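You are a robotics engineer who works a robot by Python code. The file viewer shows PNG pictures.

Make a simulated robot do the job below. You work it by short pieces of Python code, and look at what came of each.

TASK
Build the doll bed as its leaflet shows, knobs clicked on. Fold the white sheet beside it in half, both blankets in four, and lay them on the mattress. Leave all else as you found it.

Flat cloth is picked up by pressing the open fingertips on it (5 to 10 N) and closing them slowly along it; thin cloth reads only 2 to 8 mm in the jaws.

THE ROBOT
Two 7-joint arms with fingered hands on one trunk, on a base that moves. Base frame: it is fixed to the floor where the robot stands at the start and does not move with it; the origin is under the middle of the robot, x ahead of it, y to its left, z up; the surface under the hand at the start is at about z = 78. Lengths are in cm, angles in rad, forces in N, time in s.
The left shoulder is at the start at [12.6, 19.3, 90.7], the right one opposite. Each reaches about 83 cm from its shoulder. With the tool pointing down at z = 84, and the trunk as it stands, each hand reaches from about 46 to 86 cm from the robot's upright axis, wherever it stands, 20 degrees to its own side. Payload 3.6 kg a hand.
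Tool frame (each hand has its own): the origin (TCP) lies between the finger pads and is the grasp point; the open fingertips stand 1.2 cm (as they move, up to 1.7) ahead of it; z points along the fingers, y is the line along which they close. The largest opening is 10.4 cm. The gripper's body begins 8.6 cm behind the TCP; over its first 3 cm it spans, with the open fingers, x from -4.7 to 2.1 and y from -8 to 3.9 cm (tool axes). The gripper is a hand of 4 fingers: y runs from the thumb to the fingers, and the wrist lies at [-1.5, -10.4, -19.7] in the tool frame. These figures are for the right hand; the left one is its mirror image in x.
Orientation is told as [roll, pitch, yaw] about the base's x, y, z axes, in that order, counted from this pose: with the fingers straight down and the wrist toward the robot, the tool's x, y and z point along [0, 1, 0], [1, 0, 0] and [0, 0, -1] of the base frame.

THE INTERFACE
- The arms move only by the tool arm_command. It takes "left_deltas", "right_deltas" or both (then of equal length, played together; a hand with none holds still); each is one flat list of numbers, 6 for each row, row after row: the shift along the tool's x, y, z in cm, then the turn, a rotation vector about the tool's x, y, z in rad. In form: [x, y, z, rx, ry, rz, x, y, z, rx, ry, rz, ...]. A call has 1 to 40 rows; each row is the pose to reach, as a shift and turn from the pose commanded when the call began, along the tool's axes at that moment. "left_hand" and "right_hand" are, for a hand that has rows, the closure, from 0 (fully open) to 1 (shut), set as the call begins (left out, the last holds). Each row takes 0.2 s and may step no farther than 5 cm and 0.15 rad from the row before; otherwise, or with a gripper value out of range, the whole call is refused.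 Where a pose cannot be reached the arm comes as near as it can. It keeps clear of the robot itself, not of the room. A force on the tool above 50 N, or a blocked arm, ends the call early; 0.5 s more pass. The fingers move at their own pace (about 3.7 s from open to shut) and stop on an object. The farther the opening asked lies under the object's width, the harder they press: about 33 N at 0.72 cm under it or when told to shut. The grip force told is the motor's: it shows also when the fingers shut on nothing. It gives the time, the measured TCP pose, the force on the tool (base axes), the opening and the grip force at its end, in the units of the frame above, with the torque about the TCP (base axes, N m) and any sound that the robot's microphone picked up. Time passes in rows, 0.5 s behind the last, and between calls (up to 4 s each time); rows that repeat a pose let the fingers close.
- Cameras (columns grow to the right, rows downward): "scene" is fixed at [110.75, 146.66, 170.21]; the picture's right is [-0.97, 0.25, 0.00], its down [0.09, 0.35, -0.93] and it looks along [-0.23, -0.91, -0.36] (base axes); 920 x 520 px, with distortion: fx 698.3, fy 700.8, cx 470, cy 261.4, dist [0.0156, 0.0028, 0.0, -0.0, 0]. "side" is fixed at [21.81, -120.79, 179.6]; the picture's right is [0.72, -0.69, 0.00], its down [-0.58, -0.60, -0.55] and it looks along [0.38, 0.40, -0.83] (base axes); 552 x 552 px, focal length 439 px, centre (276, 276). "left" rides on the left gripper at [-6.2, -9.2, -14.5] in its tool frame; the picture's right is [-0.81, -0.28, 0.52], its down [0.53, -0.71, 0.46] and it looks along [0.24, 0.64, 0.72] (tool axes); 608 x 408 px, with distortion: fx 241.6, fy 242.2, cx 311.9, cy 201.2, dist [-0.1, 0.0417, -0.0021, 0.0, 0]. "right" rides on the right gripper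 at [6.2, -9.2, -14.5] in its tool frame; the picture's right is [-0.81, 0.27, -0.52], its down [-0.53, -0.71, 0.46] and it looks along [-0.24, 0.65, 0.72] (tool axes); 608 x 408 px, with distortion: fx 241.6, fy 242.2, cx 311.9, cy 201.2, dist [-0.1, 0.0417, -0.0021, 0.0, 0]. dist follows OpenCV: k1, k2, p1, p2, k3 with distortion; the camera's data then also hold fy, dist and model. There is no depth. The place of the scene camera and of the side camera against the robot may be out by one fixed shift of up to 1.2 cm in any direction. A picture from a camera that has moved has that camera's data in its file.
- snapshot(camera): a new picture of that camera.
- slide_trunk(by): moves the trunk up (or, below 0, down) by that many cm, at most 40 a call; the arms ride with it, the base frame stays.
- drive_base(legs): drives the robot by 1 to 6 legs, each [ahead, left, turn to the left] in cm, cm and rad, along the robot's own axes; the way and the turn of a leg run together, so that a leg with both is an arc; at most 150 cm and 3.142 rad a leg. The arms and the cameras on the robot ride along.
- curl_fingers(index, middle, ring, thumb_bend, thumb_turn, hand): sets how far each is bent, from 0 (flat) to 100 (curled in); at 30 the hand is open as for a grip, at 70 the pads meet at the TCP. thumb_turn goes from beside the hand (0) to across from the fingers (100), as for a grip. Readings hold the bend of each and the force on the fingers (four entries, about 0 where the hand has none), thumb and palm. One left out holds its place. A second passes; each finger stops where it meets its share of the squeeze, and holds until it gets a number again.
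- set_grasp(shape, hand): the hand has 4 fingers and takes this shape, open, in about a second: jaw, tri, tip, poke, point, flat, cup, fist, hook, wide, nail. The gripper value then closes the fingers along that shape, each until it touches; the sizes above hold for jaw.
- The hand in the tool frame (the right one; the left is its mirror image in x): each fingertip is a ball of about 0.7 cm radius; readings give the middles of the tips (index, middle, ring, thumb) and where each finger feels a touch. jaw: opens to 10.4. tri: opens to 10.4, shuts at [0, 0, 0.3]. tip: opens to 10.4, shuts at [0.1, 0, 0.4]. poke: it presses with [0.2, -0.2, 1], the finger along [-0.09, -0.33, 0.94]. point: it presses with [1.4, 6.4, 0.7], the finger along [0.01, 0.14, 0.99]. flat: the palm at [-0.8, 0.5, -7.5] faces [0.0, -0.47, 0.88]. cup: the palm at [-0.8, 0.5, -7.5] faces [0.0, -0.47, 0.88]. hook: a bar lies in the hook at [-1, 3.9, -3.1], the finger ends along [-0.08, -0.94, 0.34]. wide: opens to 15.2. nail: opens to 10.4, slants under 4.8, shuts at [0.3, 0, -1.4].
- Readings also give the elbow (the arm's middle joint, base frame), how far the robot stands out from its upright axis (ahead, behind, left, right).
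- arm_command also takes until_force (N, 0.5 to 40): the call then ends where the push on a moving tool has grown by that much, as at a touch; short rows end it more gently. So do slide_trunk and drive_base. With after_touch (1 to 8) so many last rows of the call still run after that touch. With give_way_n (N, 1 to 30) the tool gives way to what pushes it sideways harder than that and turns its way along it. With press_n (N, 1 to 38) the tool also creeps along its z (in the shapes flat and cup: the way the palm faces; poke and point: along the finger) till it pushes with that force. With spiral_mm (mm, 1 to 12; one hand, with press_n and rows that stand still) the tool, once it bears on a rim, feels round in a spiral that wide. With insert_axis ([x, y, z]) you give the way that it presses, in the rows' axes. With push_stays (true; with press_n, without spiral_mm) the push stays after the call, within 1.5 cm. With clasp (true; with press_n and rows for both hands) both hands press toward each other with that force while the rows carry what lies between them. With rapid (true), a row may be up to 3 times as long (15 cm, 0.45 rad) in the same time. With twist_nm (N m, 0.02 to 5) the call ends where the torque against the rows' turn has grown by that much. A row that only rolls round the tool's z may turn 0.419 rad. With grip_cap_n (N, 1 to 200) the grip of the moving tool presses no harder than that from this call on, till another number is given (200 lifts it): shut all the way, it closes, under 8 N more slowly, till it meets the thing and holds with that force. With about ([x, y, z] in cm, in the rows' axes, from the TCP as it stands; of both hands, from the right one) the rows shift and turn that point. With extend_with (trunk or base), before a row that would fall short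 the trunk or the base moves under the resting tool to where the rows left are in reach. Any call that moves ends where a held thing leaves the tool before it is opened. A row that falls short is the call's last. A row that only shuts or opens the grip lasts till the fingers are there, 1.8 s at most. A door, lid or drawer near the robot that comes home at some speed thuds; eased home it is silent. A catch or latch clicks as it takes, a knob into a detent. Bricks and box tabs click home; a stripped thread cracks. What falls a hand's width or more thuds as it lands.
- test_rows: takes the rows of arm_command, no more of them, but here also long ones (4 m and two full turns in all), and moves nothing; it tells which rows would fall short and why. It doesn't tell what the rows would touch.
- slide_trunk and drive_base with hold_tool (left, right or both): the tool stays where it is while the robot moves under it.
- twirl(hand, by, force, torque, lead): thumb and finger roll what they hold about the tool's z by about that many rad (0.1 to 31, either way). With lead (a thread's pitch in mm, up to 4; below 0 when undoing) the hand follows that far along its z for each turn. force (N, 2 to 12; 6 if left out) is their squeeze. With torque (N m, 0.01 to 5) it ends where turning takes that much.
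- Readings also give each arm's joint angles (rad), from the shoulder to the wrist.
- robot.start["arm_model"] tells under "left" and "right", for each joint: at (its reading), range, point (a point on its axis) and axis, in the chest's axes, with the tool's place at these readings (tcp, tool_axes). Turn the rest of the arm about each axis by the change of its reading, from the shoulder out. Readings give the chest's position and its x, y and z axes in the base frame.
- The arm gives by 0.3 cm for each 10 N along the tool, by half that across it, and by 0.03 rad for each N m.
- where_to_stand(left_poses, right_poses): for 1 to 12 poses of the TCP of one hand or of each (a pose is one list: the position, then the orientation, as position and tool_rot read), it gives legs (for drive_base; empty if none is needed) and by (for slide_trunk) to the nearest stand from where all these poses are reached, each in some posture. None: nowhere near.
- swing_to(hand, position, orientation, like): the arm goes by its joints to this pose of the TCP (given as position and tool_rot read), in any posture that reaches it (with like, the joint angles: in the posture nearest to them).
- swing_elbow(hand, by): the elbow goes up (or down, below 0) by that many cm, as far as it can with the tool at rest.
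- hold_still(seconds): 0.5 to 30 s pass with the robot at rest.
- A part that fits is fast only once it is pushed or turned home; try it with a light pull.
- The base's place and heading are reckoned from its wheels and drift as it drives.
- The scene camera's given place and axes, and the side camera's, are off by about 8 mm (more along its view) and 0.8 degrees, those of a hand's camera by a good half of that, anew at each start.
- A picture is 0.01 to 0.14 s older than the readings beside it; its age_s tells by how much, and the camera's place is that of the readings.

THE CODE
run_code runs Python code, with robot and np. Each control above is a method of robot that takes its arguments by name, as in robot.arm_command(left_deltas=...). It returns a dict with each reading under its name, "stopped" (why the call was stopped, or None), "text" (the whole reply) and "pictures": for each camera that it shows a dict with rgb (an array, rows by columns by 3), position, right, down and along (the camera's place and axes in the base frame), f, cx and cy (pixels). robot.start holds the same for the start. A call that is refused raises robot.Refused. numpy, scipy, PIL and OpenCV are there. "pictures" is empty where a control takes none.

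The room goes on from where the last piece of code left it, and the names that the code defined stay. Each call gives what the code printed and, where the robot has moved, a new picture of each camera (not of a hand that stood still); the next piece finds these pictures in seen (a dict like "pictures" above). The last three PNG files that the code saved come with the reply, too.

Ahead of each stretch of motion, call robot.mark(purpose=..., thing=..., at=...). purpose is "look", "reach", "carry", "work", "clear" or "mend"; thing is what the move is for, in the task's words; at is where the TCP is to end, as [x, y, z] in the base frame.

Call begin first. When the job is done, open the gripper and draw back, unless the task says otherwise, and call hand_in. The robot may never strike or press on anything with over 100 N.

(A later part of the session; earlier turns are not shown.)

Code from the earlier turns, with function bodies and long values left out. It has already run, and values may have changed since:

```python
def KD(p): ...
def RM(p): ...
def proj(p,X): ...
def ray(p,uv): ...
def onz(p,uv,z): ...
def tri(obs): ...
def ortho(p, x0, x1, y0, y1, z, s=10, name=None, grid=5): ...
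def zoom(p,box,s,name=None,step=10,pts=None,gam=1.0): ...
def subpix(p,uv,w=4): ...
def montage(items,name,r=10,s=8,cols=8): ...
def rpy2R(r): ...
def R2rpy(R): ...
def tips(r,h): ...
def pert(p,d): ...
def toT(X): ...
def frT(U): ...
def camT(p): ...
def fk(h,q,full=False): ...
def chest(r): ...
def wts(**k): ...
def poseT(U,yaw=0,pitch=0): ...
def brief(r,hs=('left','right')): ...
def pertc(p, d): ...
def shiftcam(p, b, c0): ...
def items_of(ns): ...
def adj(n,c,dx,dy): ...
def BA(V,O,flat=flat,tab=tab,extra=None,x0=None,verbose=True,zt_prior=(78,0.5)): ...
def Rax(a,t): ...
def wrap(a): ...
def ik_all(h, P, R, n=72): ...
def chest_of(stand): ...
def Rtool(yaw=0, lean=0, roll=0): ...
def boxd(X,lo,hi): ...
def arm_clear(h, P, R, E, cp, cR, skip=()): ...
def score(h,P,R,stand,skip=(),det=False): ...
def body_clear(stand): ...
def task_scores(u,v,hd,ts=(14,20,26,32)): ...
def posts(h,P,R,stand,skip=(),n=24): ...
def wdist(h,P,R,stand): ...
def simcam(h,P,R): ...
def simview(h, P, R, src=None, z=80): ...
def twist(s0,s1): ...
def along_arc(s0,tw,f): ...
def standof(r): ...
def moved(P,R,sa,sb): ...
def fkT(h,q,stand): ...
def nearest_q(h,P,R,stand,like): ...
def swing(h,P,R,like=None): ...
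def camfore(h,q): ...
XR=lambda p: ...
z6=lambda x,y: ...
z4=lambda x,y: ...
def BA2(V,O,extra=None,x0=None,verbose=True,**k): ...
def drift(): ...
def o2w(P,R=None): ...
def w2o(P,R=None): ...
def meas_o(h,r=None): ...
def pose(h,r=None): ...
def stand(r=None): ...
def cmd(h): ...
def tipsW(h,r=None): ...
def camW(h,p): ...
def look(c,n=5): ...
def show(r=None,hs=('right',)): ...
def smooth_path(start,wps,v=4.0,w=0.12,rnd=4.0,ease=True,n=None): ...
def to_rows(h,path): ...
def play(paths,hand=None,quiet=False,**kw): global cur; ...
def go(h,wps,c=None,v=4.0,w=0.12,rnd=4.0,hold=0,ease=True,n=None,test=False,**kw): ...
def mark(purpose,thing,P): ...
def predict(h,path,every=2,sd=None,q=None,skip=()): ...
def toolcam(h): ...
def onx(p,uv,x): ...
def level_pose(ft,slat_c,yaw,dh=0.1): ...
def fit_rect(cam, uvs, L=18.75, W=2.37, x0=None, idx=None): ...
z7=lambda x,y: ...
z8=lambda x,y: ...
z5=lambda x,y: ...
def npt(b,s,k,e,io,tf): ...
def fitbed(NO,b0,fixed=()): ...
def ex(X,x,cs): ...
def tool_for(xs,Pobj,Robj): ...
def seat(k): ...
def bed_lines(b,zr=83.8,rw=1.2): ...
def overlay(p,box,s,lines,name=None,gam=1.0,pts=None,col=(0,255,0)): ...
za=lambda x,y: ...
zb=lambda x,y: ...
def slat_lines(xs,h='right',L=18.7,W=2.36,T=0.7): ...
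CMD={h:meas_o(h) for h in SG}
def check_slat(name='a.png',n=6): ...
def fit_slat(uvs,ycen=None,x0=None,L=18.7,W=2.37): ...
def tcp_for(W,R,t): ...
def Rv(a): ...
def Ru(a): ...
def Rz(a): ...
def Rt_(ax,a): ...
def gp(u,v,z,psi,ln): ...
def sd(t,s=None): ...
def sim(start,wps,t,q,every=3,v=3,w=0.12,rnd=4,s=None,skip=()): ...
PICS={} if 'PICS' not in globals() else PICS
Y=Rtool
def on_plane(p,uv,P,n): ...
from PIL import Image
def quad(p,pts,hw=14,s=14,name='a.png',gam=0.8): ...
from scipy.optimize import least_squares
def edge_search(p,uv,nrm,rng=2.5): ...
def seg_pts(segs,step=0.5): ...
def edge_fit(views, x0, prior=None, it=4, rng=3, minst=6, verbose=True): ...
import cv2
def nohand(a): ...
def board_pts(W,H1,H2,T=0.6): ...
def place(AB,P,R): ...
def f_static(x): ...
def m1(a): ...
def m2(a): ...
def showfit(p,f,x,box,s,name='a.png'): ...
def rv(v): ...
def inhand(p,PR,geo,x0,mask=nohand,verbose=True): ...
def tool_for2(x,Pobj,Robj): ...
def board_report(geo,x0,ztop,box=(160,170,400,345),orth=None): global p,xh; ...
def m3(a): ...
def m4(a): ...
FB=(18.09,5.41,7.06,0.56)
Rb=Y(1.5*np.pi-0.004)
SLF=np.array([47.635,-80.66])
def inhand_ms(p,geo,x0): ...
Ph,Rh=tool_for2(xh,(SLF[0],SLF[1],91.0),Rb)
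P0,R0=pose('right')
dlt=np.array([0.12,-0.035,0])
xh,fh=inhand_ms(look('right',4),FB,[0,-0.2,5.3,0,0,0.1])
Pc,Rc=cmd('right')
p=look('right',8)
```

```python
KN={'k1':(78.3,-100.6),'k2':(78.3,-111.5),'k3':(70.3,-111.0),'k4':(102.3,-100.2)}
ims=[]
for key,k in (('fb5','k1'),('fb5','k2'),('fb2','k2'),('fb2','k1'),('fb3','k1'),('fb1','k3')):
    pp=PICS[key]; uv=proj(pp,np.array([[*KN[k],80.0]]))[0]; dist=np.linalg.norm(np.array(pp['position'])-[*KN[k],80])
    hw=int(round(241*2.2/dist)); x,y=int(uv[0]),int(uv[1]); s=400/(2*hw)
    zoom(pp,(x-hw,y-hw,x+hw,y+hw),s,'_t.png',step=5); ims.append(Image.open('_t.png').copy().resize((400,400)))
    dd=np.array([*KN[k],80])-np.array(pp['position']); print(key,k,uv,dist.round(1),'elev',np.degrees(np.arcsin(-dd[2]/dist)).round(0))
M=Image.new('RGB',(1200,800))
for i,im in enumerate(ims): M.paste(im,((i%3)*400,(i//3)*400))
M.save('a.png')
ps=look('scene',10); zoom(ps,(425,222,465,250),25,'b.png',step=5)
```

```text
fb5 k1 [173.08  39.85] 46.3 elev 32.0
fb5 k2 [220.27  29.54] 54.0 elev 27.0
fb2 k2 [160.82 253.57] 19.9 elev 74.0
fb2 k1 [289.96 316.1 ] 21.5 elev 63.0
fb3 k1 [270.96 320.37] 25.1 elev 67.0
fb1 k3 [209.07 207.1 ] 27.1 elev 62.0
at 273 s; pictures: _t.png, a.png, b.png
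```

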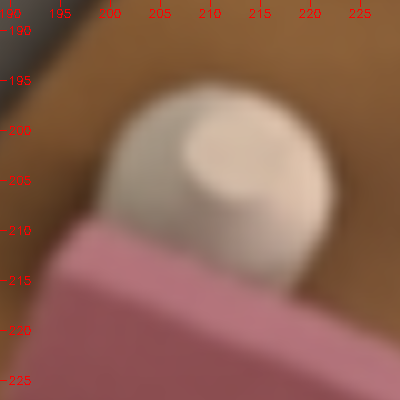

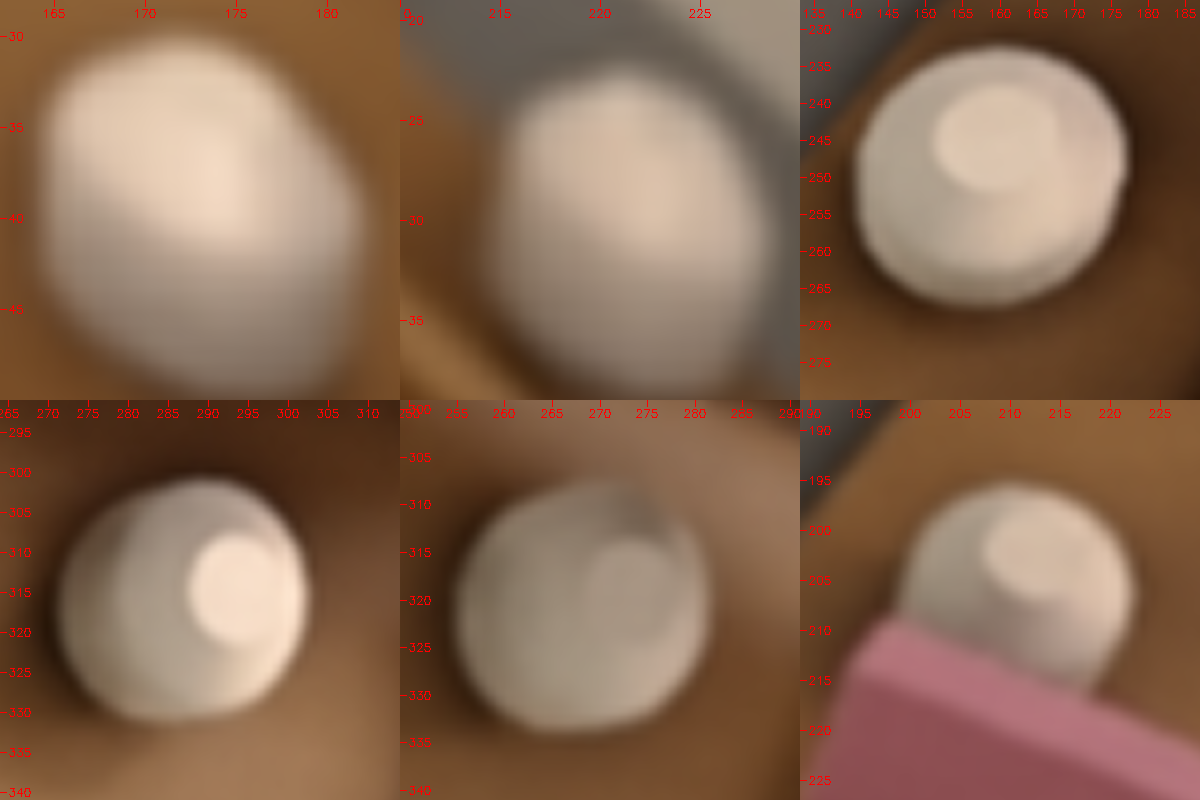

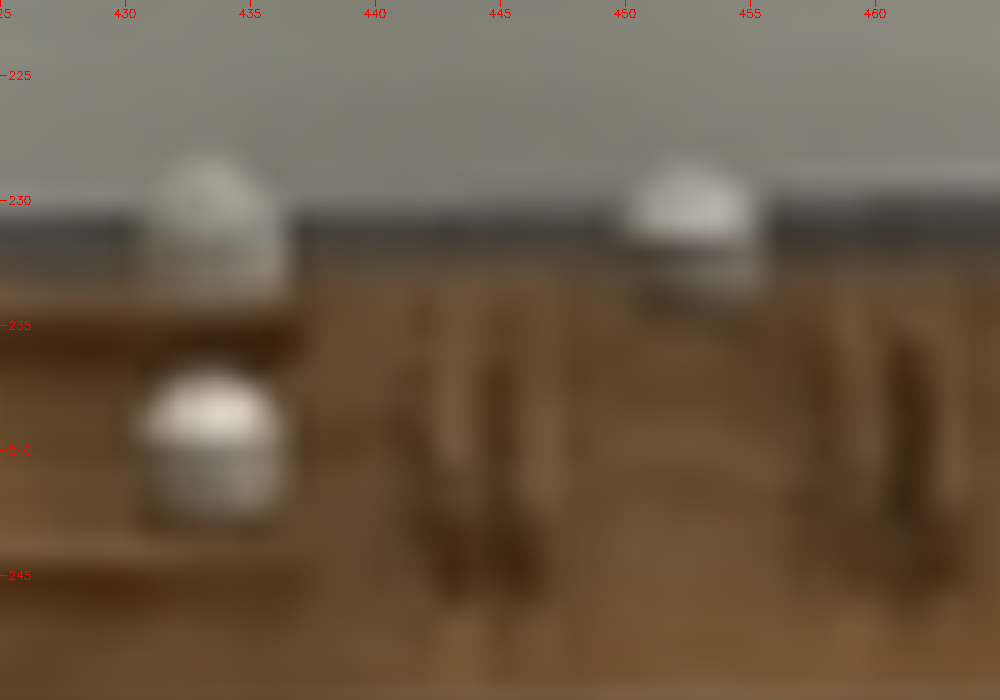

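```python
ANG=np.linspace(0,2*np.pi,48,endpoint=False)
def knob_cloud(prof):
    return np.concatenate([np.c_[r*np.cos(ANG),r*np.sin(ANG),np.full(len(ANG),z)] for z,r in prof])
DIRS=np.c_[np.cos(ANG[::2]),np.sin(ANG[::2])]
def sil(p,W):
    a=proj(p,W); d=a@DIRS.T; k=d.argmax(0); return a[k],d.max(0)
def sil_fit(views,x0,prior=None,it=4,rng=3,minst=8,verbose=True):
    x=np.array(x0,float)
    for i in range(it):
        data=[]
        for p,f,mk in views:
            a,s=sil(p,f(x)); o,sg=edge_search(p,a,DIRS,rng=max(1.5,rng*0.7**i)); ok=(sg>minst)
            if mk is not None: ok&=mk(a)
            data.append((s+o,ok))
        def res(x):
            r=[(sil(p,f(x))[1]-m)[ok] for (p,f,mk),(m,ok) in zip(views,data)]
            if prior is not None: r.append(np.atleast_1d(prior(x)))
            return np.concatenate(r)
        s=least_squares(res,x,loss='soft_l1',f_scale=0.3,diff_step=None); x=s.x
    if verbose:
        C=np.linalg.pinv(s.jac.T@s.jac); print('fit',np.round(x,3).tolist(),'rms',np.sqrt(np.mean(s.fun**2)).round(2),'n',len(s.fun),'sd',np.round(0.3*np.sqrt(np.diag(C)),3).tolist())
    return x
def profx(x): return [(0,x[0]),(x[1],x[2]),(x[3],x[4]),(x[5],x[6])]
views=[];x0=[1.0,0.8,1.17,1.55,1.1,2.3,0.53]
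keys=[('fb2','k1'),('fb2','k2'),('fb1','k1'),('fb1','k2'),('hb2','k3'),('hb1','k3'),('hb1','k1'),('fb5','k1'),('fb5','k2'),('fb5','k3'),('fb4','k1'),('fb3','k2'),('fb3','k1')]
KN={'k1':(78.3,-100.6),'k2':(78.3,-111.5),'k3':(70.4,-111.0),'k4':(102.3,-100.2)}
for j,(key,k) in enumerate(keys):
    pp=PICS[key]
    c=sil_fit([(pp,lambda x:knob_cloud(profx(x0))+[x[0],x[1],78.85],None)],KN[k],rng=5,it=5,verbose=False); print(key,k,c)
    x0=list(x0[:7])+list(x0[7:])+list(c)
    views.append((pp,(lambda j:lambda x:knob_cloud(profx(x))+[x[7+2*j],x[8+2*j],78.85])(j),None))
xk=sil_fit(views,x0,it=3,rng=2,prior=lambda x:[(x[6]-0.53)/0.02,(x[1]-0.8)/0.2])
```

```text
fb2 k1 [  78.34 -100.77]
fb2 k2 [  78.08 -111.77]
fb1 k1 [  78.36 -100.79]
fb1 k2 [  78.09 -111.77]
hb2 k3 [  70.17 -110.87]
hb1 k3 [  70.16 -110.87]
hb1 k1 [  78.36 -100.77]
fb5 k1 [  78.45 -100.84]
fb5 k2 [  78.21 -111.85]
fb5 k3 [  70.28 -111.05]
fb4 k1 [  78.4 -100.8]
fb3 k2 [  78.1  -111.77]
fb3 k1 [  78.36 -100.79]
fit [1.069, 0.229, 1.135, 1.244, 1.121, 1.844, 0.53, 78.276, -100.676, 78.01, -111.808, 78.319, -100.707, 78.049, -111.807, 70.106, -110.889, 70.107, -110.892, 78.378, -100.706, 78.675, -101.08, 78.398, -112.142, 70.408, -111.306, 78.569, -100.993, 78.046, -111.807, 78.316, -100.699] rms 0.25 n 311 sd [0.02, 0.062, 0.007, 0.042, 0.005, 0.027, 0.006, 0.014, 0.021, 0.014, 0.009, 0.012, 0.019, 0.012, 0.009, 0.014, 0.01, 0.014, 0.011, 0.01, 0.016, 0.031, 0.036, 0.033, 0.049, 0.027, 0.05, 0.03, 0.034, 0.013, 0.009, 0.013, 0.018]
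at 273 s; pictures: none, as the robot has not moved
```

```python
ims=[]
for key,k in (('hb1','k1'),('fb1','k1'),('fb2','k1'),('fb4','k1'),('fb5','k1'),('hb2','k3')):
    pp=PICS[key]; c={'k1':(78.33,-100.72),'k3':(70.11,-110.89)}[k]
    uv=proj(pp,np.array([[*c,80.0]]))[0]; dist=np.linalg.norm(np.array(pp['position'])-[*c,80])
    hw=int(round(241*2.2/dist)); x,y=int(uv[0]),int(uv[1]); s=400/(2*hw)
    box=(x-hw,y-hw,x+hw,y+hw)
    zoom(pp,box,s,'_t.png',step=5); im=cv2.imread('_t.png')
    for prof,col in (([(0,1.07),(1.25,1.12),(1.84,0.53)],(0,255,0)),([(2.25,0.53)],(0,0,255))):
        for a in proj(pp,knob_cloud(prof)[::2]+[*c,78.85]): cv2.circle(im,(int((a[0]-box[0]+0.5)*s),int((a[1]-box[1]+0.5)*s)),1,col,-1)
    ims.append(cv2.resize(im,(400,400)))
cv2.imwrite('a.png',np.vstack([np.hstack(ims[:3]),np.hstack(ims[3:])]))
import os; os.remove('_t.png')
```

```text
at 273 s; pictures: a.png
```

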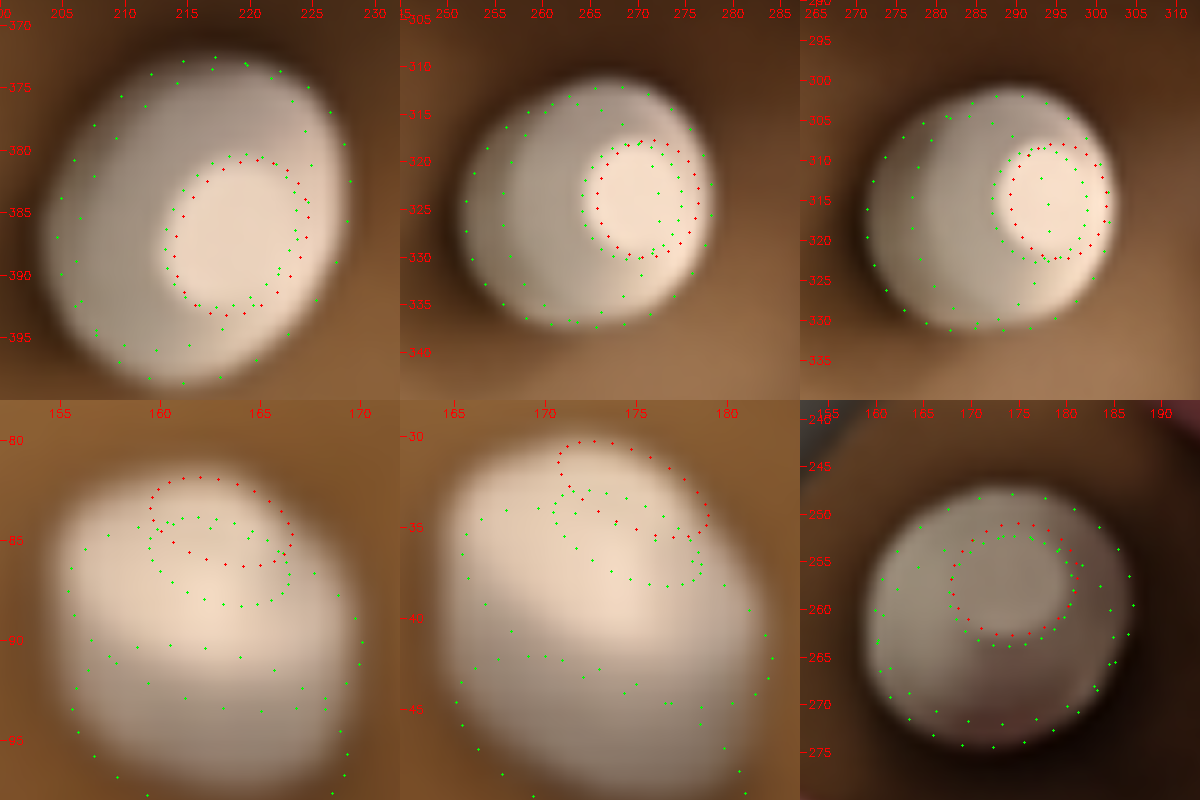

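```python
KPROF=[(0,1.08),(0.2,1.12),(1.28,1.12),(2.02,0.53)]
KN={'k1':(78.34,-100.72),'k2':(78.05,-111.8),'k3':(70.13,-110.88),'k4':(102.3,-100.2)}
CMD['right']=meas_o('right'); P0,R0=pose('right')
mark('clear','footboard',P0+[0,0,6])
r=play({'right':[(P0,R0)]*3+[(P0+[0,0,0.8],R0),(P0+[0,0,2.4],R0),(P0+[0,0,4.6],R0),(P0+[0,0,6.2],R0)]},{'right':0.62},quiet=True)
r=robot.set_grasp(shape='tri',hand='right'); cur=r
CMD['right']=meas_o('right'); P0,R0=pose('right')
Rg=Y(2.4); G=np.array([*KN['k1'],80.05])
wps=[(np.array([58,-83,98.]),Y(4.0)),(np.array([72,-94,93.]),Y(2.9)),(G+[0,0,7],Rg),(G+[0,0,3.5],Rg)]
path=go('right',wps,v=4,w=0.14,rnd=4,test=True); predict('right',path,every=3)
```

```text
23 every row is in reach
right fingertips at the last pose, as now bent (base frame): [[55.6, -110.5, 83.3], [57.0, -109.4, 83.2], [62.2, -113.5, 88.9], [63.4, -119.2, 83.4]]
0 [ 47.92 -80.85  95.57] [ 2.38  0.15 -1.86  2.    2.16 -1.77 -2.54] elb [ 61.83 -92.38 124.2 ] room 14.3 self 5.1 dq 0.04 cam [3.6 8.7]
3 [ 50.91 -81.49  96.29] [ 2.38  0.27 -1.87  1.94  2.21 -1.78 -2.46] elb [ 63.4  -95.59 123.93] room 14.7 self 6.3 dq 0.05 cam [4.2 8.5]
6 [ 55.86 -82.54  97.48] [ 2.43  0.42 -1.96  1.81  2.32 -1.74 -2.37] elb [  64.59 -100.33  124.65] room 14.9 self 8.2 dq 0.05 cam [4.7 8.2]
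9 [ 60.96 -85.32  96.94] [ 2.42  0.6  -2.03  1.71  2.36 -1.7  -2.24] elb [  65.58 -105.95  123.52] room 14.9 self 10.3 dq 0.07 cam [5.4 7.8]
12 [ 66.16 -89.41  95.08] [ 2.39  0.8  -2.07  1.62  2.36 -1.65 -2.12] elb [  65.64 -111.88  121.43] room 12.4 self 12.5 dq 0.06 cam [5.9 7.4]
15 [ 71.37 -93.51  93.22] [ 2.35  0.96 -2.08  1.49  2.37 -1.58 -2.  ] elb [  64.84 -116.52  119.31] room 10.0 self 14.3 dq 0.05 cam [6.2 7.1]
18 [ 76.55 -98.83  88.73] [ 2.25  1.08 -2.09  1.32  2.38 -1.46 -1.94] elb [  63.71 -119.99  116.69] room 6.5 self 15.6 dq 0.06 cam [5.9 7.4]
21 [  78.34 -100.72   84.02] [ 2.14  1.08 -2.11  1.2   2.44 -1.36 -1.98] elb [  63.81 -119.92  114.77] room 6.6 self 15.6 dq 0.03 cam [5.1 8. ]
22 [  78.34 -100.72   83.55] [ 2.12  1.08 -2.1   1.2   2.43 -1.35 -1.99] elb [  63.85 -119.83  114.5 ] room 6.7 self 15.6 dq 0.02 cam [5. 8.]
at 277 s; pictures: scene, right, side
```

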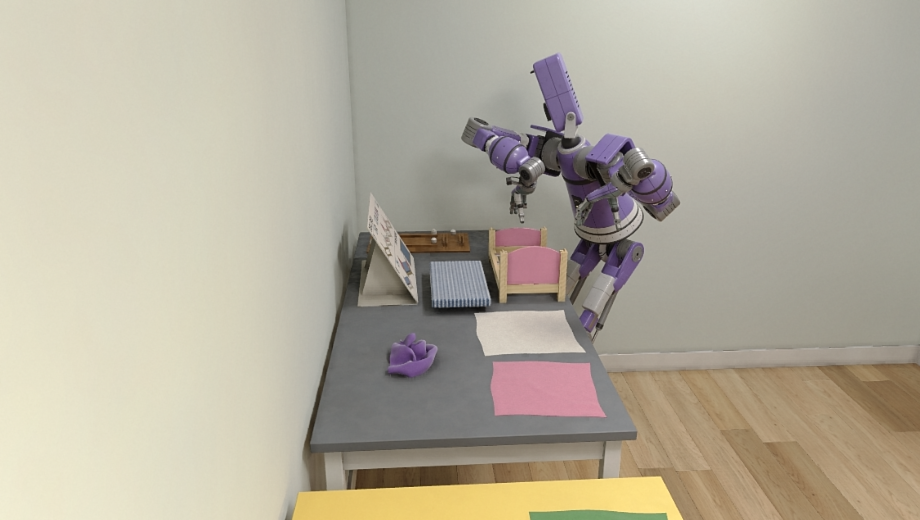

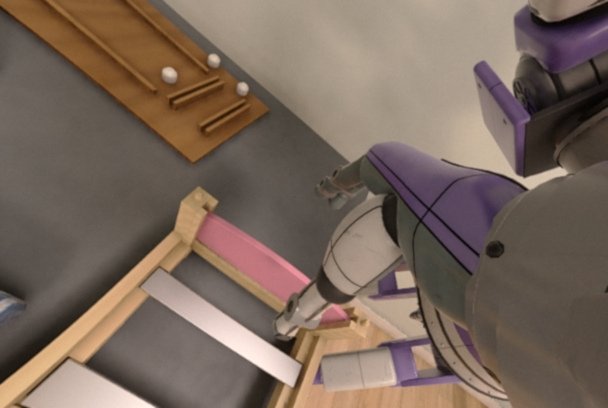

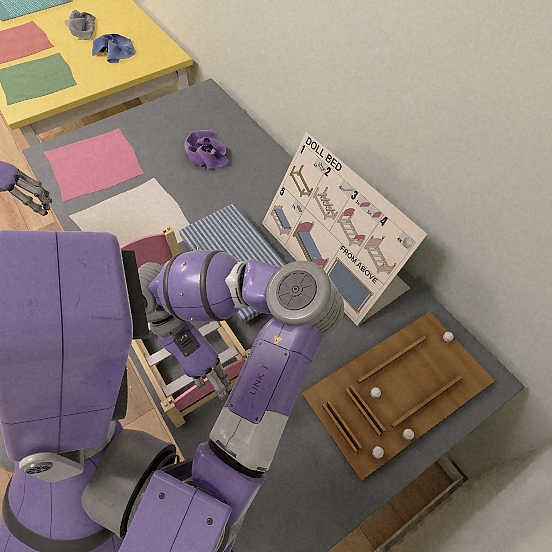

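```python
PICS['fb6']=look('right',6)
mark('reach','knob 1',G)
r=go('right',wps,c=0.64,v=4,w=0.14,rnd=4)
print(cur['right_fingertips'])
p=look('right',8); PICS['k1a']=p
zoom(p,(240,190,380,320),7,'a.png',step=10,gam=0.8,pts=proj(p,knob_cloud(KPROF)[::3]+[*KN['k1'],78.85]) if False else None)
```

```text
t 281.7 stopped: None | trunk 23.8
 right P [  78.33 -100.81   83.56] rpy [0.002 0.    2.4  ] F [0.3  0.05 0.5 ] Tq [-0.02  0.02  0.  ] w 3.87 g 0.0 ff [0.0, 0.1, 0.0, 0.0, 0.0, 0.1]
   q [ 2.14  1.11 -2.06  1.23  2.4  -1.36 -1.98] elb [  63.88 -120.03  114.3 ] camfore [5.1 7.9]
  > right joints allow a turn about the tool's z of: [1.396, -1.571]
  > stops so far: 1
[[0.97, 2.61, 0.46], [-0.83, 2.67, 0.38], [-2.48, -0.72, -5.59], [0.0, -2.72, 0.33]]
at 282 s; pictures: scene, right, side, a.png
```

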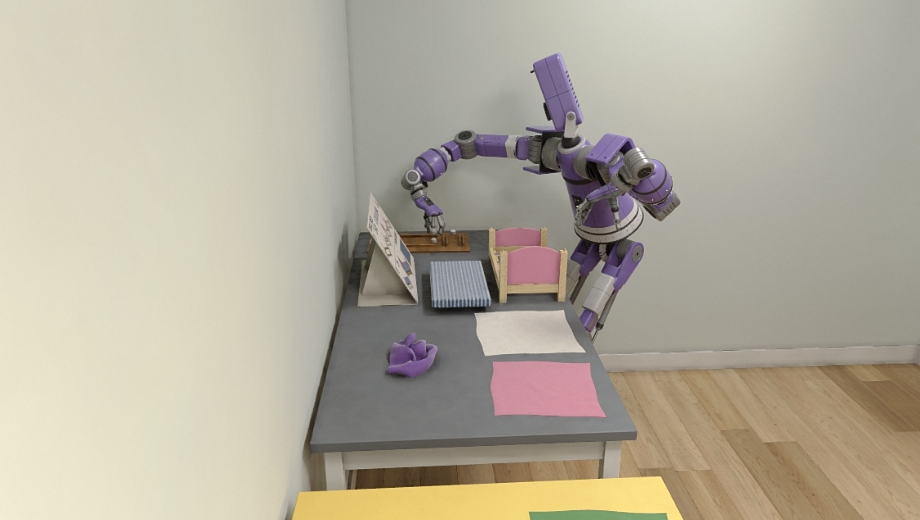

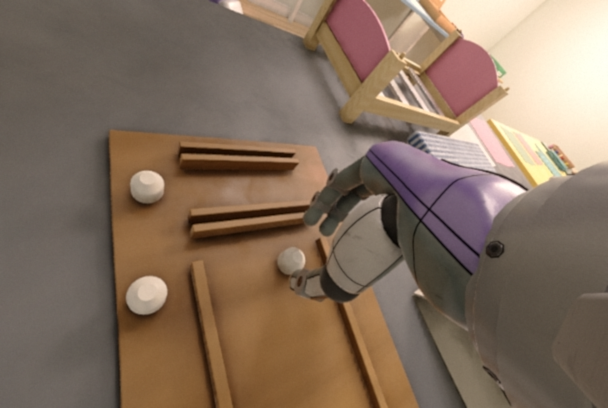

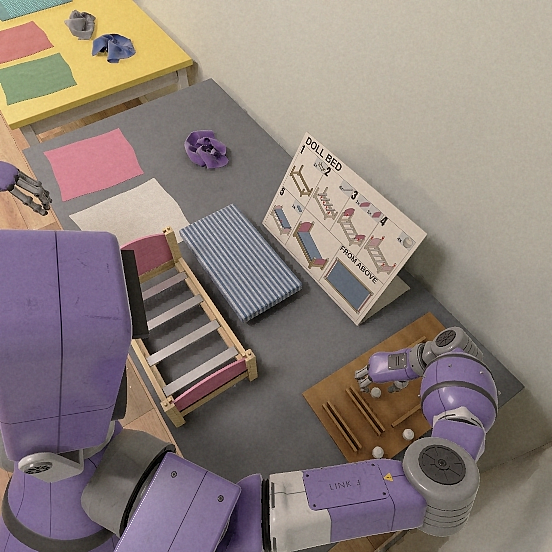

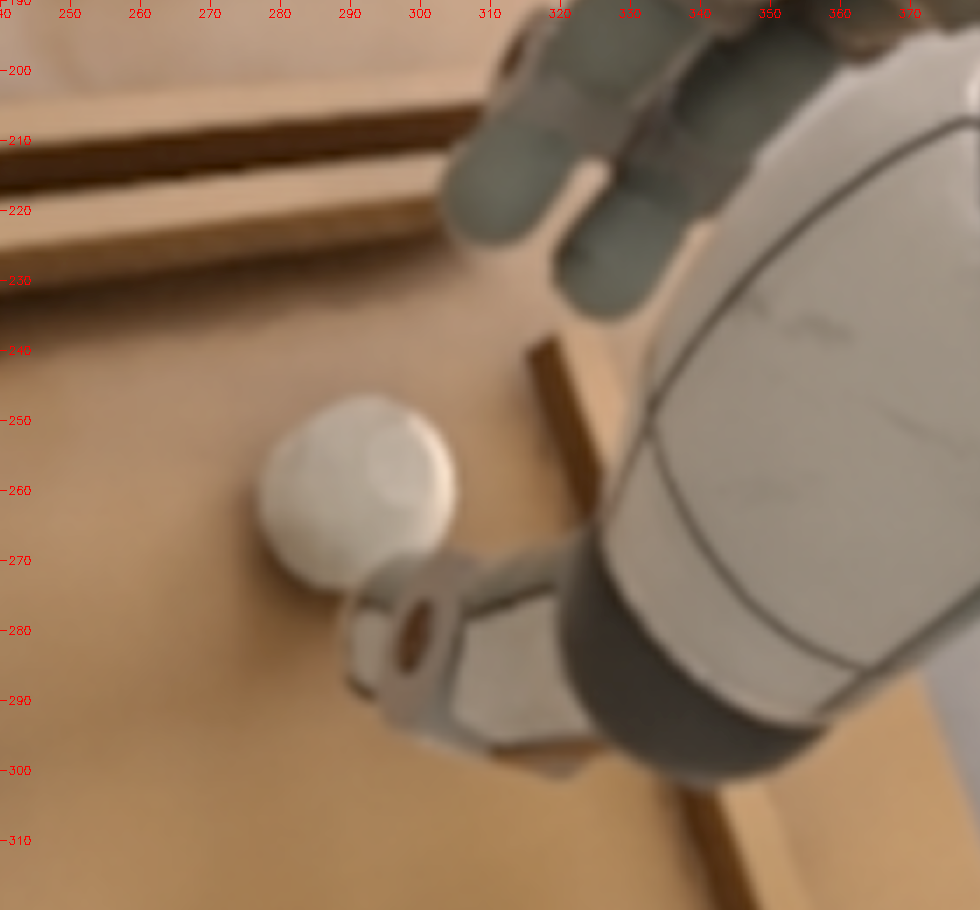

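```python
KC=knob_cloud(KPROF)
def thumbmask(a): return ~((a[:,1]>264)&(a[:,0]>286))
def find_knob(p,c0,mask=None,z=78.85):
    return sil_fit([(p,lambda x:KC+[x[0],x[1],z],mask)],c0,rng=5,it=5)
c=find_knob(p,KN['k1'],thumbmask)
for k in ('k2','k3'): KN[k]=tuple(find_knob(p,KN[k]))
def pick_knob(c,Rg,cap=25,lift=3.0):
    CMD['right']=meas_o('right')
    G=np.array([c[0],c[1],80.1])-Rg@np.array([0.05,0.0,0])
    r=go('right',[(G+[0,0,1.8],Rg),(G,Rg)],v=0.9,rnd=0.5,quiet=True)
    r=play({'right':[(G,Rg)]*5},{'right':1.0},grip_cap_n=cap)
    PICS['kn_on_tray']=look('right',6)
    r=go('right',[(G+[0,0,lift],Rg)],v=0.9)
    print(cur['right_fingertips'])
mark('reach','knob 1',G)
pick_knob(c,Rg)
p=look('right',8)
zoom(p,(270,200,360,290),10,'a.png',step=10,gam=0.8)
```

```text
fit [78.308, -100.6] rms 0.17 n 19 sd [0.011, 0.011]
fit [78.05, -111.749] rms 0.1 n 24 sd [0.006, 0.005]
fit [70.012, -110.836] rms 0.19 n 24 sd [0.009, 0.007]
t 285.6 stopped: None | trunk 23.8
 right P [  78.33 -100.56   80.11] rpy [0.002 0.    2.4  ] F [0.  0.  0.9] Tq [-0.03 -0.06 -0.01] w 1.32 g 18.3 ff [11.3, 8.7, 0.0, 0.0, 16.6, 0.0]
   q [ 2.04  1.07 -2.04  1.17  2.42 -1.32 -2.03] elb [  64.3  -118.94  112.7 ] camfore [4.5 8.3]
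  > left_mean force: [0.39, -0.49, 0.08]
  > right_mean force: [0.02, -0.02, 0.75]
  > right_touch: [[0.79, 1.26, 0.3], [-0.5, 0.84, 0.26], -, [0.02, -0.73, 0.2]]
  > right joints allow a turn about the tool's z of: [1.222, -1.396]
  > stops so far: 1
t 287.1 stopped: None | trunk 23.8
 right P [  78.31 -100.53   83.1 ] rpy [0.002 0.    2.4  ] F [-0.21  0.06  0.2 ] Tq [-0.02 -0.03 -0.02] w 1.26 g 23.2 ff [14.1, 9.5, 0.1, 0.0, 20.0, 0.1]
   q [ 2.1   1.11 -2.02  1.22  2.38 -1.36 -1.97] elb [  63.87 -119.93  113.8 ] camfore [5.1 7.9]
  > right_touch: [[0.91, 1.21, 0.26], [-0.5, 0.76, 0.23], -, [0.14, -0.78, 0.2]]
  > right joints allow a turn about the tool's z of: [1.222, -1.571]
  > stops so far: 1
[[1.07, 1.51, 0.34], [-0.72, 1.08, 0.32], [-2.51, -0.42, -6.44], [0.04, -1.12, 0.23]]
at 287 s; pictures: scene, right, side, a.png
```

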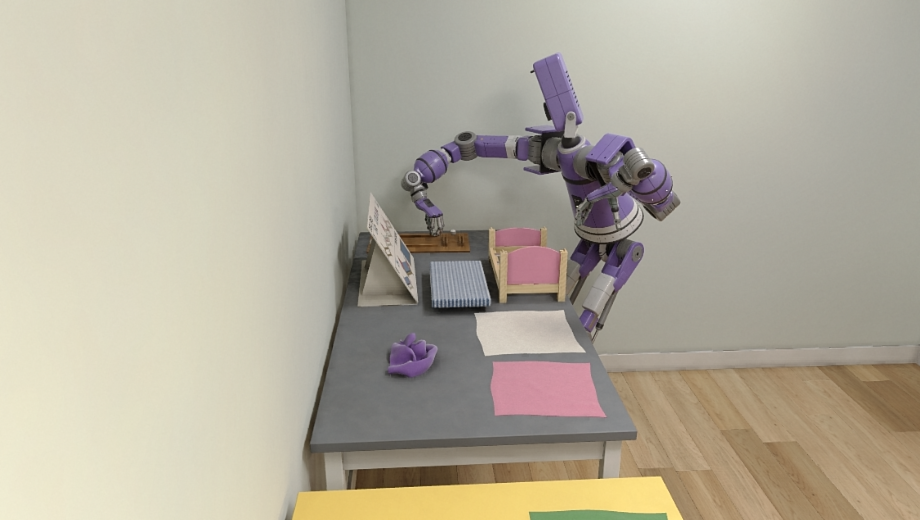

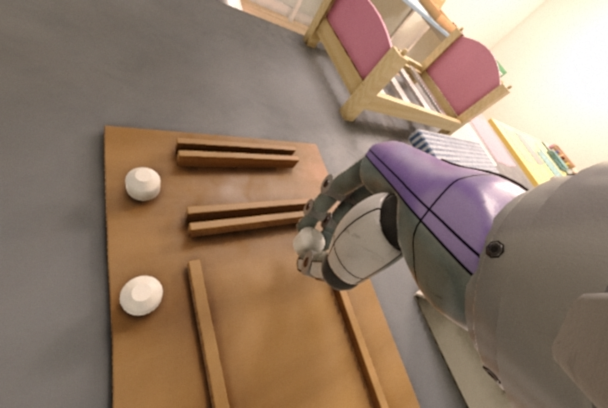

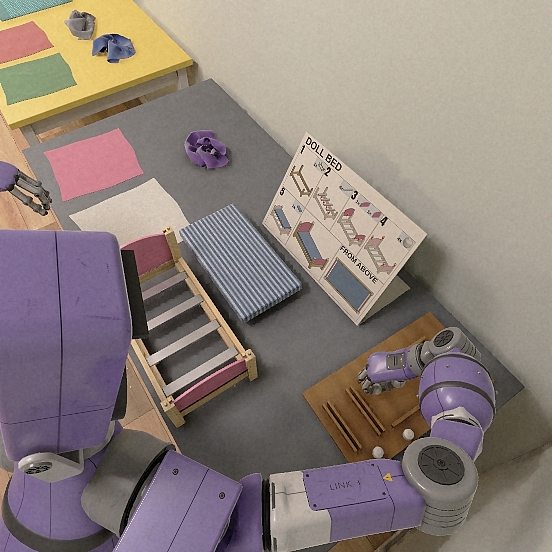

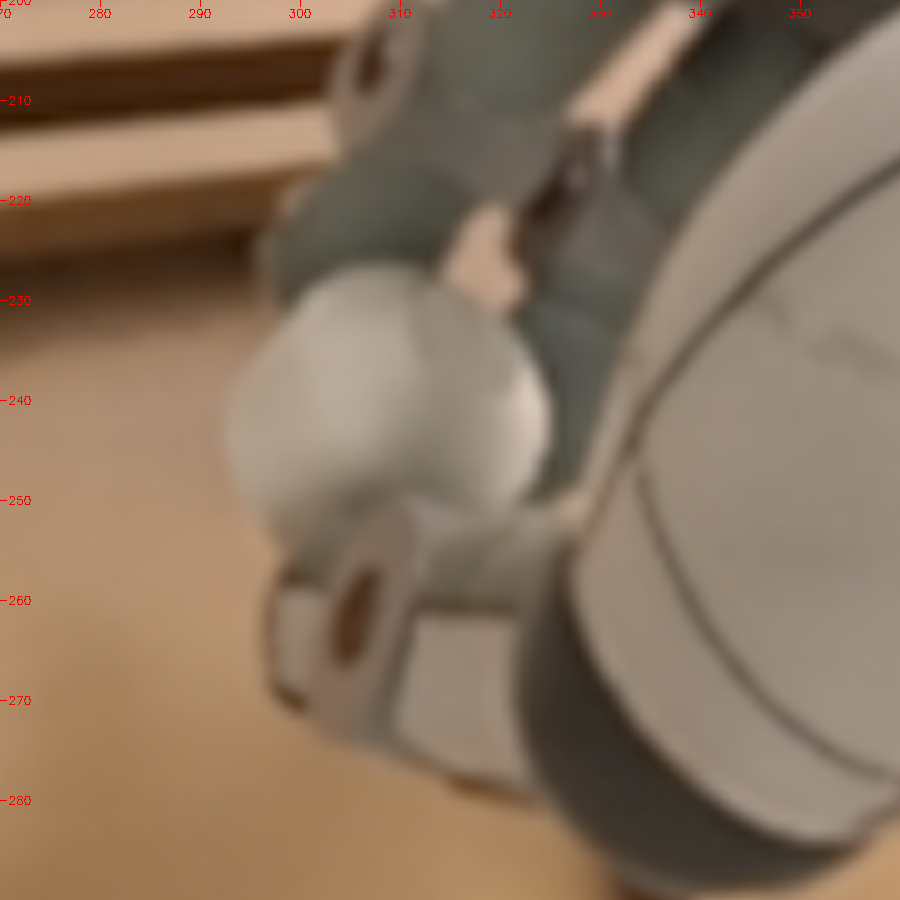

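```python
def circum(pts):
    a=np.array(pts)[:,:2]; A=2*(a[1:]-a[0]); b=(a[1:]**2).sum(1)-(a[0]**2).sum(); c=np.linalg.solve(A,b); return c,np.linalg.norm(a[0]-c)
KT=KC*[1,1,-1]
def kmask(a): return ~((a[:,1]>248)&(a[:,0]>297))
def knob_inhand(p,zb=1.25,x0=(0.4,0.3),tilt=False):
    P,R=pose('right')
    T=cur['right_touch']; F=cur['right_fingertips']
    if all(T[i] is not None for i in (0,1,3)): print('touch circle',circum([T[0],T[1],T[3]]),'tips',circum([F[0],F[1],F[3]]))
    f=lambda x:(KT+[x[0],x[1],zb])@R.T+P
    x=sil_fit([(p,f,kmask)],x0,rng=4,it=5,minst=6)
    box=(275,210,345,280); s=12
    zoom(p,box,s,'a.png',step=10,gam=0.8); im=cv2.imread('a.png')
    for a in proj(p,f(x)[::2]): cv2.circle(im,(int((a[0]-box[0]+0.5)*s),int((a[1]-box[1]+0.5)*s)),1,(0,255,0),-1)
    cv2.imwrite('a.png',im)
    return np.array([x[0],x[1],zb])
kh=knob_inhand(p)
STUD={'FR':np.array([37.65,-80.56,91.3]),'BR':np.array([57.57,-80.66,91.3]),'FL':np.array([37.77,-43.32,95.78]),'BL':np.array([57.66,-43.40,95.78])}
CMD['right']=meas_o('right'); P0,R0=pose('right')
H=STUD['BR']+[0,0,2.0]-R0@kh
wps=[(P0+[-1,1,5],R0),(np.array([66,-88,96.]),R0),(H+[0.7,-0.7,1.0],R0),(H,R0)]
path=go('right',wps,v=3.5,rnd=4,test=True); predict('right',path,every=3)
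```

```text
touch circle (array([0.44, 0.25]), np.float64(1.0707481009429778)) tips (array([0.43, 0.25]), np.float64(1.4189012121497704))
fit [0.218, 0.584] rms 0.3 n 16 sd [0.012, 0.013]
13 every row is in reach
right fingertips at the last pose, as now bent (base frame): [[41.6, -90.9, 94.1], [43.4, -90.1, 94.2], [45.6, -90.2, 101.0], [44.1, -92.4, 94.3]]
0 [  78.18 -100.4    83.76] [ 2.08  1.09 -2.03  1.21  2.39 -1.37 -1.96] elb [  63.75 -119.99  114.13] room 6.5 self 15.6 dq 0.02 cam [5.2 7.9]
3 [ 74.87 -97.04  89.81] [ 2.3   1.14 -2.09  1.46  2.38 -1.34 -1.74] elb [  62.85 -121.59  117.23] room 4.9 self 16.1 dq 0.12 cam [6.  7.3]
6 [ 68.81 -90.87  94.03] [ 2.41  1.12 -2.08  1.74  2.35 -1.23 -1.45] elb [  62.86 -121.12  119.2 ] room 5.4 self 15.9 dq 0.10 cam [5.8 7.5]
9 [ 62.17 -84.57  95.76] [ 2.45  1.   -2.06  1.93  2.33 -1.05 -1.2 ] elb [  63.95 -118.01  121.13] room 8.5 self 14.8 dq 0.08 cam [4.5 8.3]
12 [ 58.15 -80.89  94.55] [ 2.4   0.9  -2.03  2.01  2.27 -0.92 -1.05] elb [  65.03 -114.88  121.08] room 11.6 self 13.7 dq 0.03 cam [3.2 8.9]
at 287 s; pictures: scene, side, a.png
```

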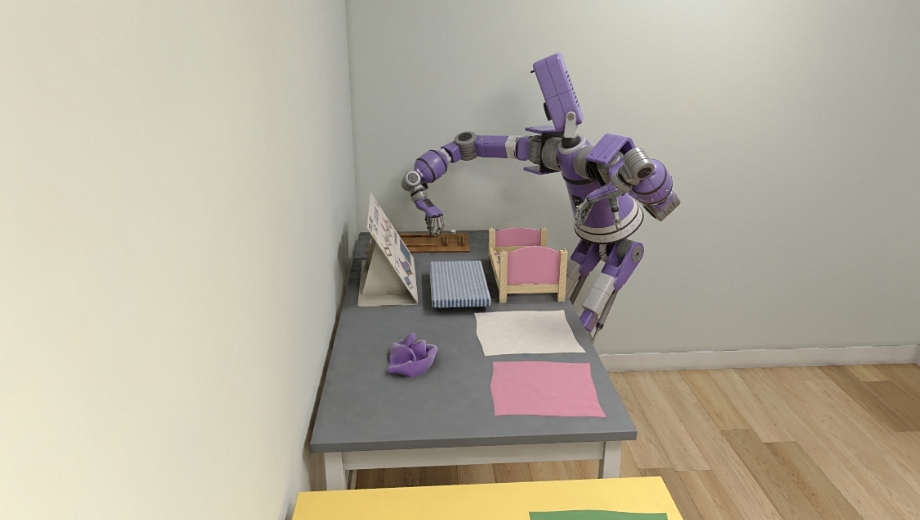

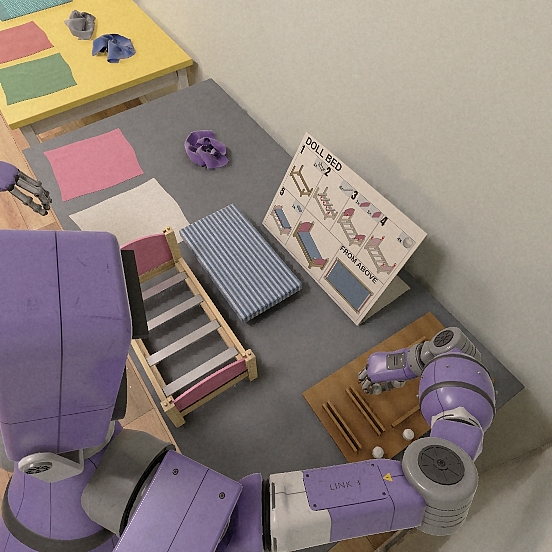

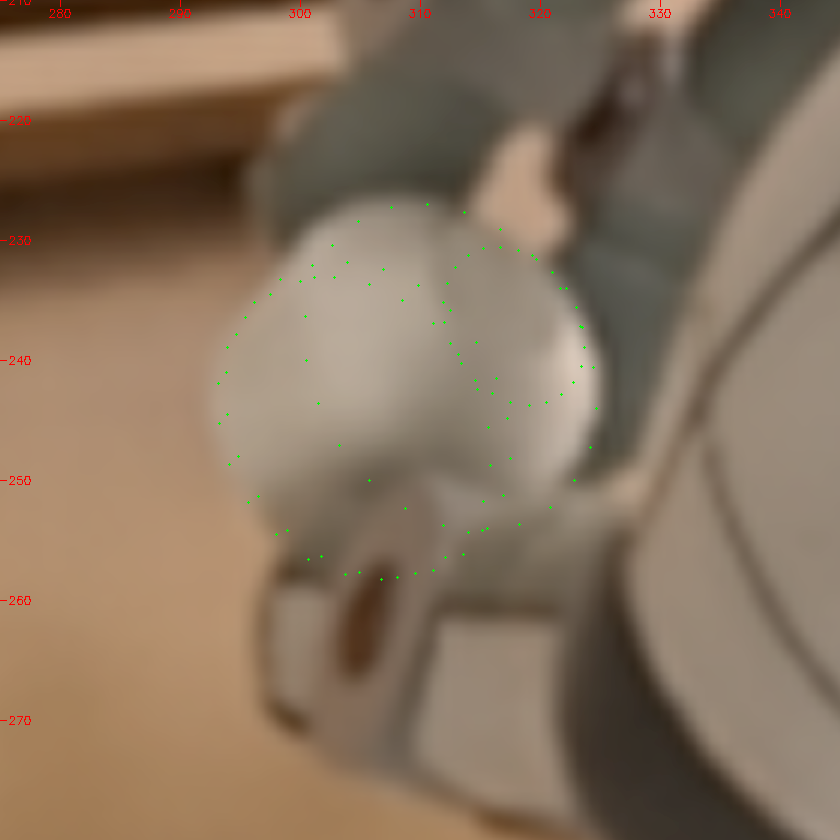

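```python
for i in range(3):
    s=robot.snapshot(camera='right'); print({k:s[k] for k in s if 'touch' in k})
kh=np.array([0.43,0.25,0.72])
H=STUD['BR']+[0,0,2.3]-R0@kh
wps=[(P0+[-1,1,5],R0),(np.array([66,-88,96.]),R0),(H+[0.7,-0.7,1.0],R0),(H,R0)]
mark('carry','knob 1',H-[0,0,3])
r=go('right',wps,v=3.5,rnd=4)
p=look('right',8); PICS['br1']=p
kk=knob_inhand(p,zb=0.72)
ortho(p,54.5,60.5,-83.5,-77.5,90.47,130,'b.png',0.5)
```

```text
{}
{}
{}
t 290.2 stopped: None | trunk 23.7
 right P [ 58.06 -80.44  94.31] rpy [0.002 0.    2.4  ] F [-0.21  0.06  0.7 ] Tq [-0.03 -0.06  0.  ] w 1.26 g 25.2 ff [15.4, 9.3, 0.0, 0.1, 20.6, 0.1]
   q [ 2.41  0.92 -1.99  2.04  2.23 -0.93 -1.01] elb [  65.48 -114.58  120.2 ] camfore [3.2 8.9]
  > right_touch: [[0.77, 1.17, 0.32], [-0.54, 0.79, 0.3], -, [-0.01, -0.76, 0.15]]
  > right joints allow a turn about the tool's z of: [0.698, -2.793]
  > stops so far: 1
touch circle (array([0.33, 0.22]), np.float64(1.041986747593103)) tips (array([0.27, 0.18]), np.float64(1.4499580779798218))
fit [0.268, 0.223] rms 0.55 n 15 sd [0.018, 0.02]
at 290 s; pictures: scene, right, side, a.png, b.png
```

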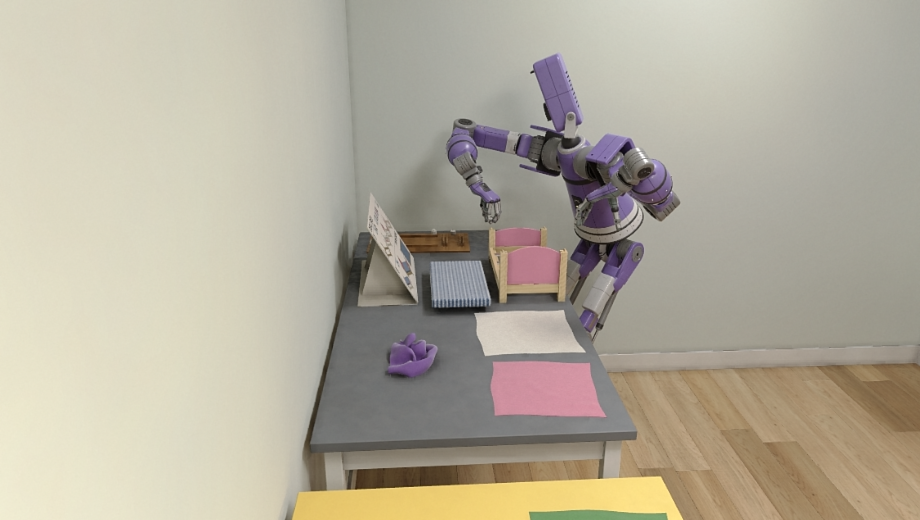

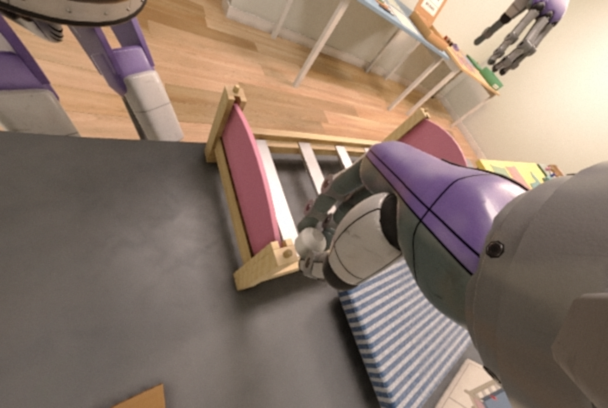

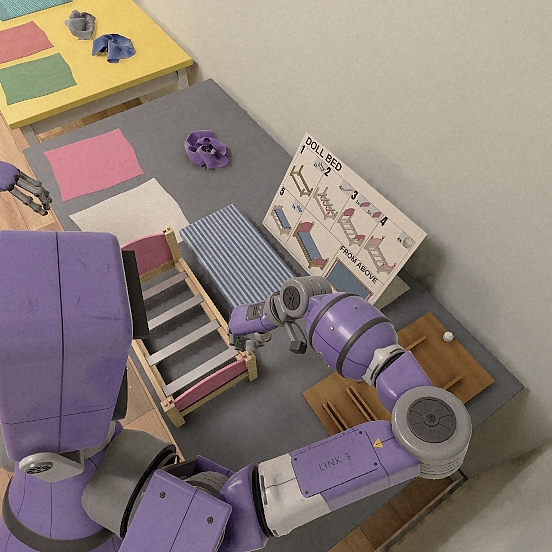

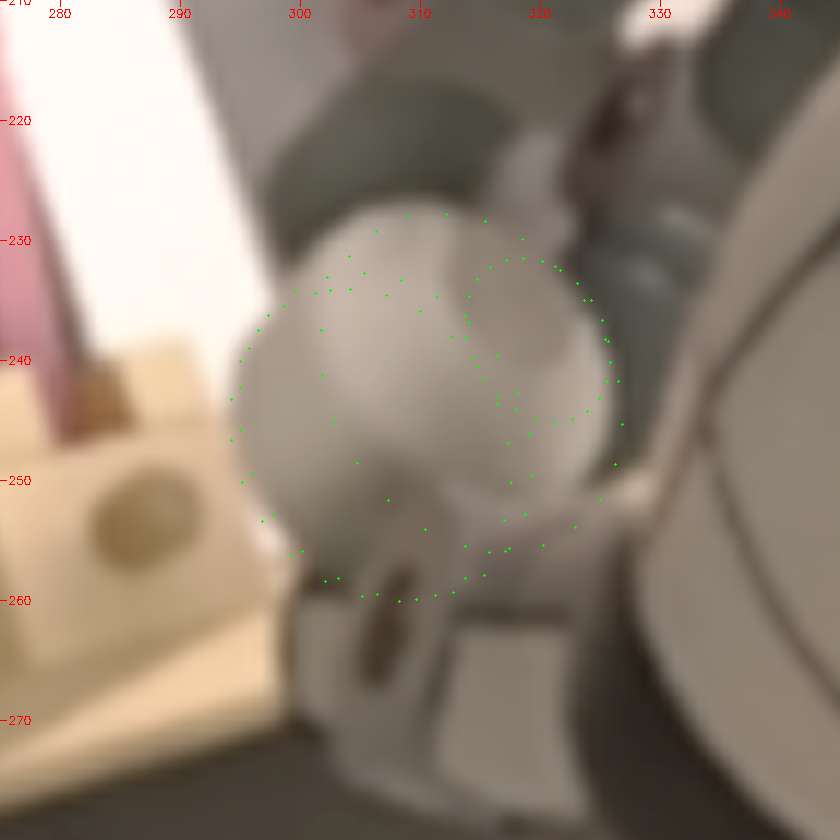

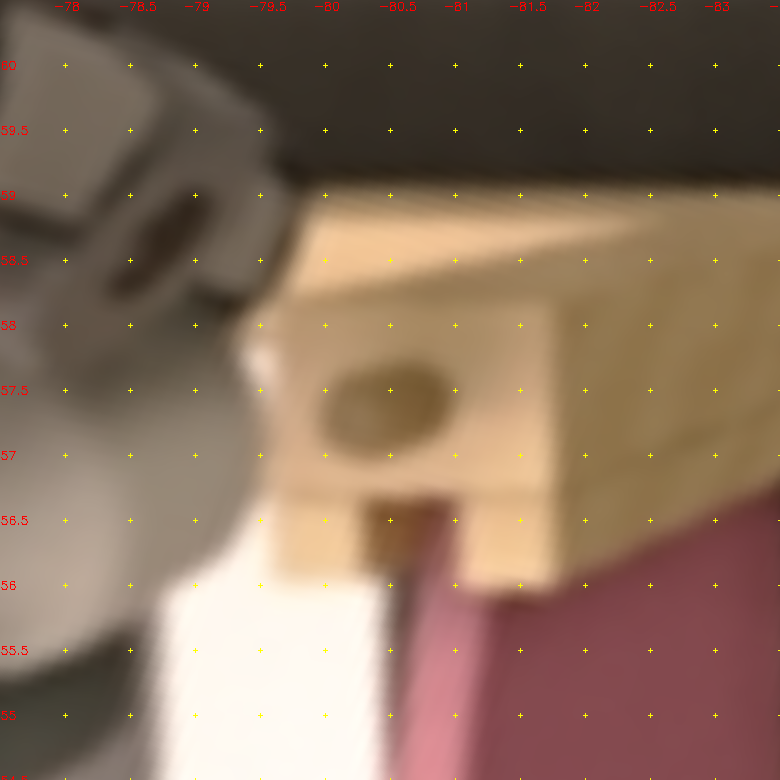

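```python
def knob_fit(p,x0,zb0=0.9,zsd=0.15,PR=None,name='a.png',usetop=True):
    P,R=pose('right') if PR is None else PR
    def W(x,pts): return ((pts@rv([x[3],x[4],0]).T)+x[:3])@R.T+P
    x=np.array(x0,float)
    top=knob_cloud([(2.02,0.53)])*[1,1,-1]
    views=[(p,lambda x:W(x,KT),kmask)]
    x=sil_fit(views,x,rng=3,it=3,minst=6,prior=lambda x:[(x[2]-zb0)/zsd*0.3,(x[3]-x0[3])/0.1*0.3,(x[4]-x0[4])/0.1*0.3],verbose=not usetop)
    if usetop:
        x[3:]=x0[3:]
        x=sil_fit(views+[(p,lambda x:W(x,top),None)],x,rng=2.5,it=4,minst=4,prior=lambda x:[(x[2]-zb0)/zsd*0.3])
    box=(275,210,345,280); s=12
    zoom(p,box,s,name,step=10,gam=0.8); im=cv2.imread(name)
    for a in proj(p,W(x,KT)[::2]): cv2.circle(im,(int((a[0]-box[0]+0.5)*s),int((a[1]-box[1]+0.5)*s)),1,(0,255,0),-1)
    cv2.imwrite(name,im); return x
xk=knob_fit(p,[0.2,0.25,0.9,0.12,0.0])
P,R=pose('right'); print(P+R@xk[:3], R@rv([xk[3],xk[4],0])@[0,0,-1])
zoom(PICS['kn_on_tray'],(275,210,345,280),12,'b.png',step=10,gam=0.8)
ps=look('scene',10); zoom(ps,(475,200,510,240),24,'c.png',step=5)
```

```text
fit [-0.038, 0.656, 1.49, 0.15, -0.079] rms 0.61 n 41 sd [0.046, 0.102, 0.146, 0.016, 0.014]
[ 57.6  -79.97  92.82] [-0.16  0.04  0.99]
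at 290 s; pictures: a.png, b.png, c.png
```

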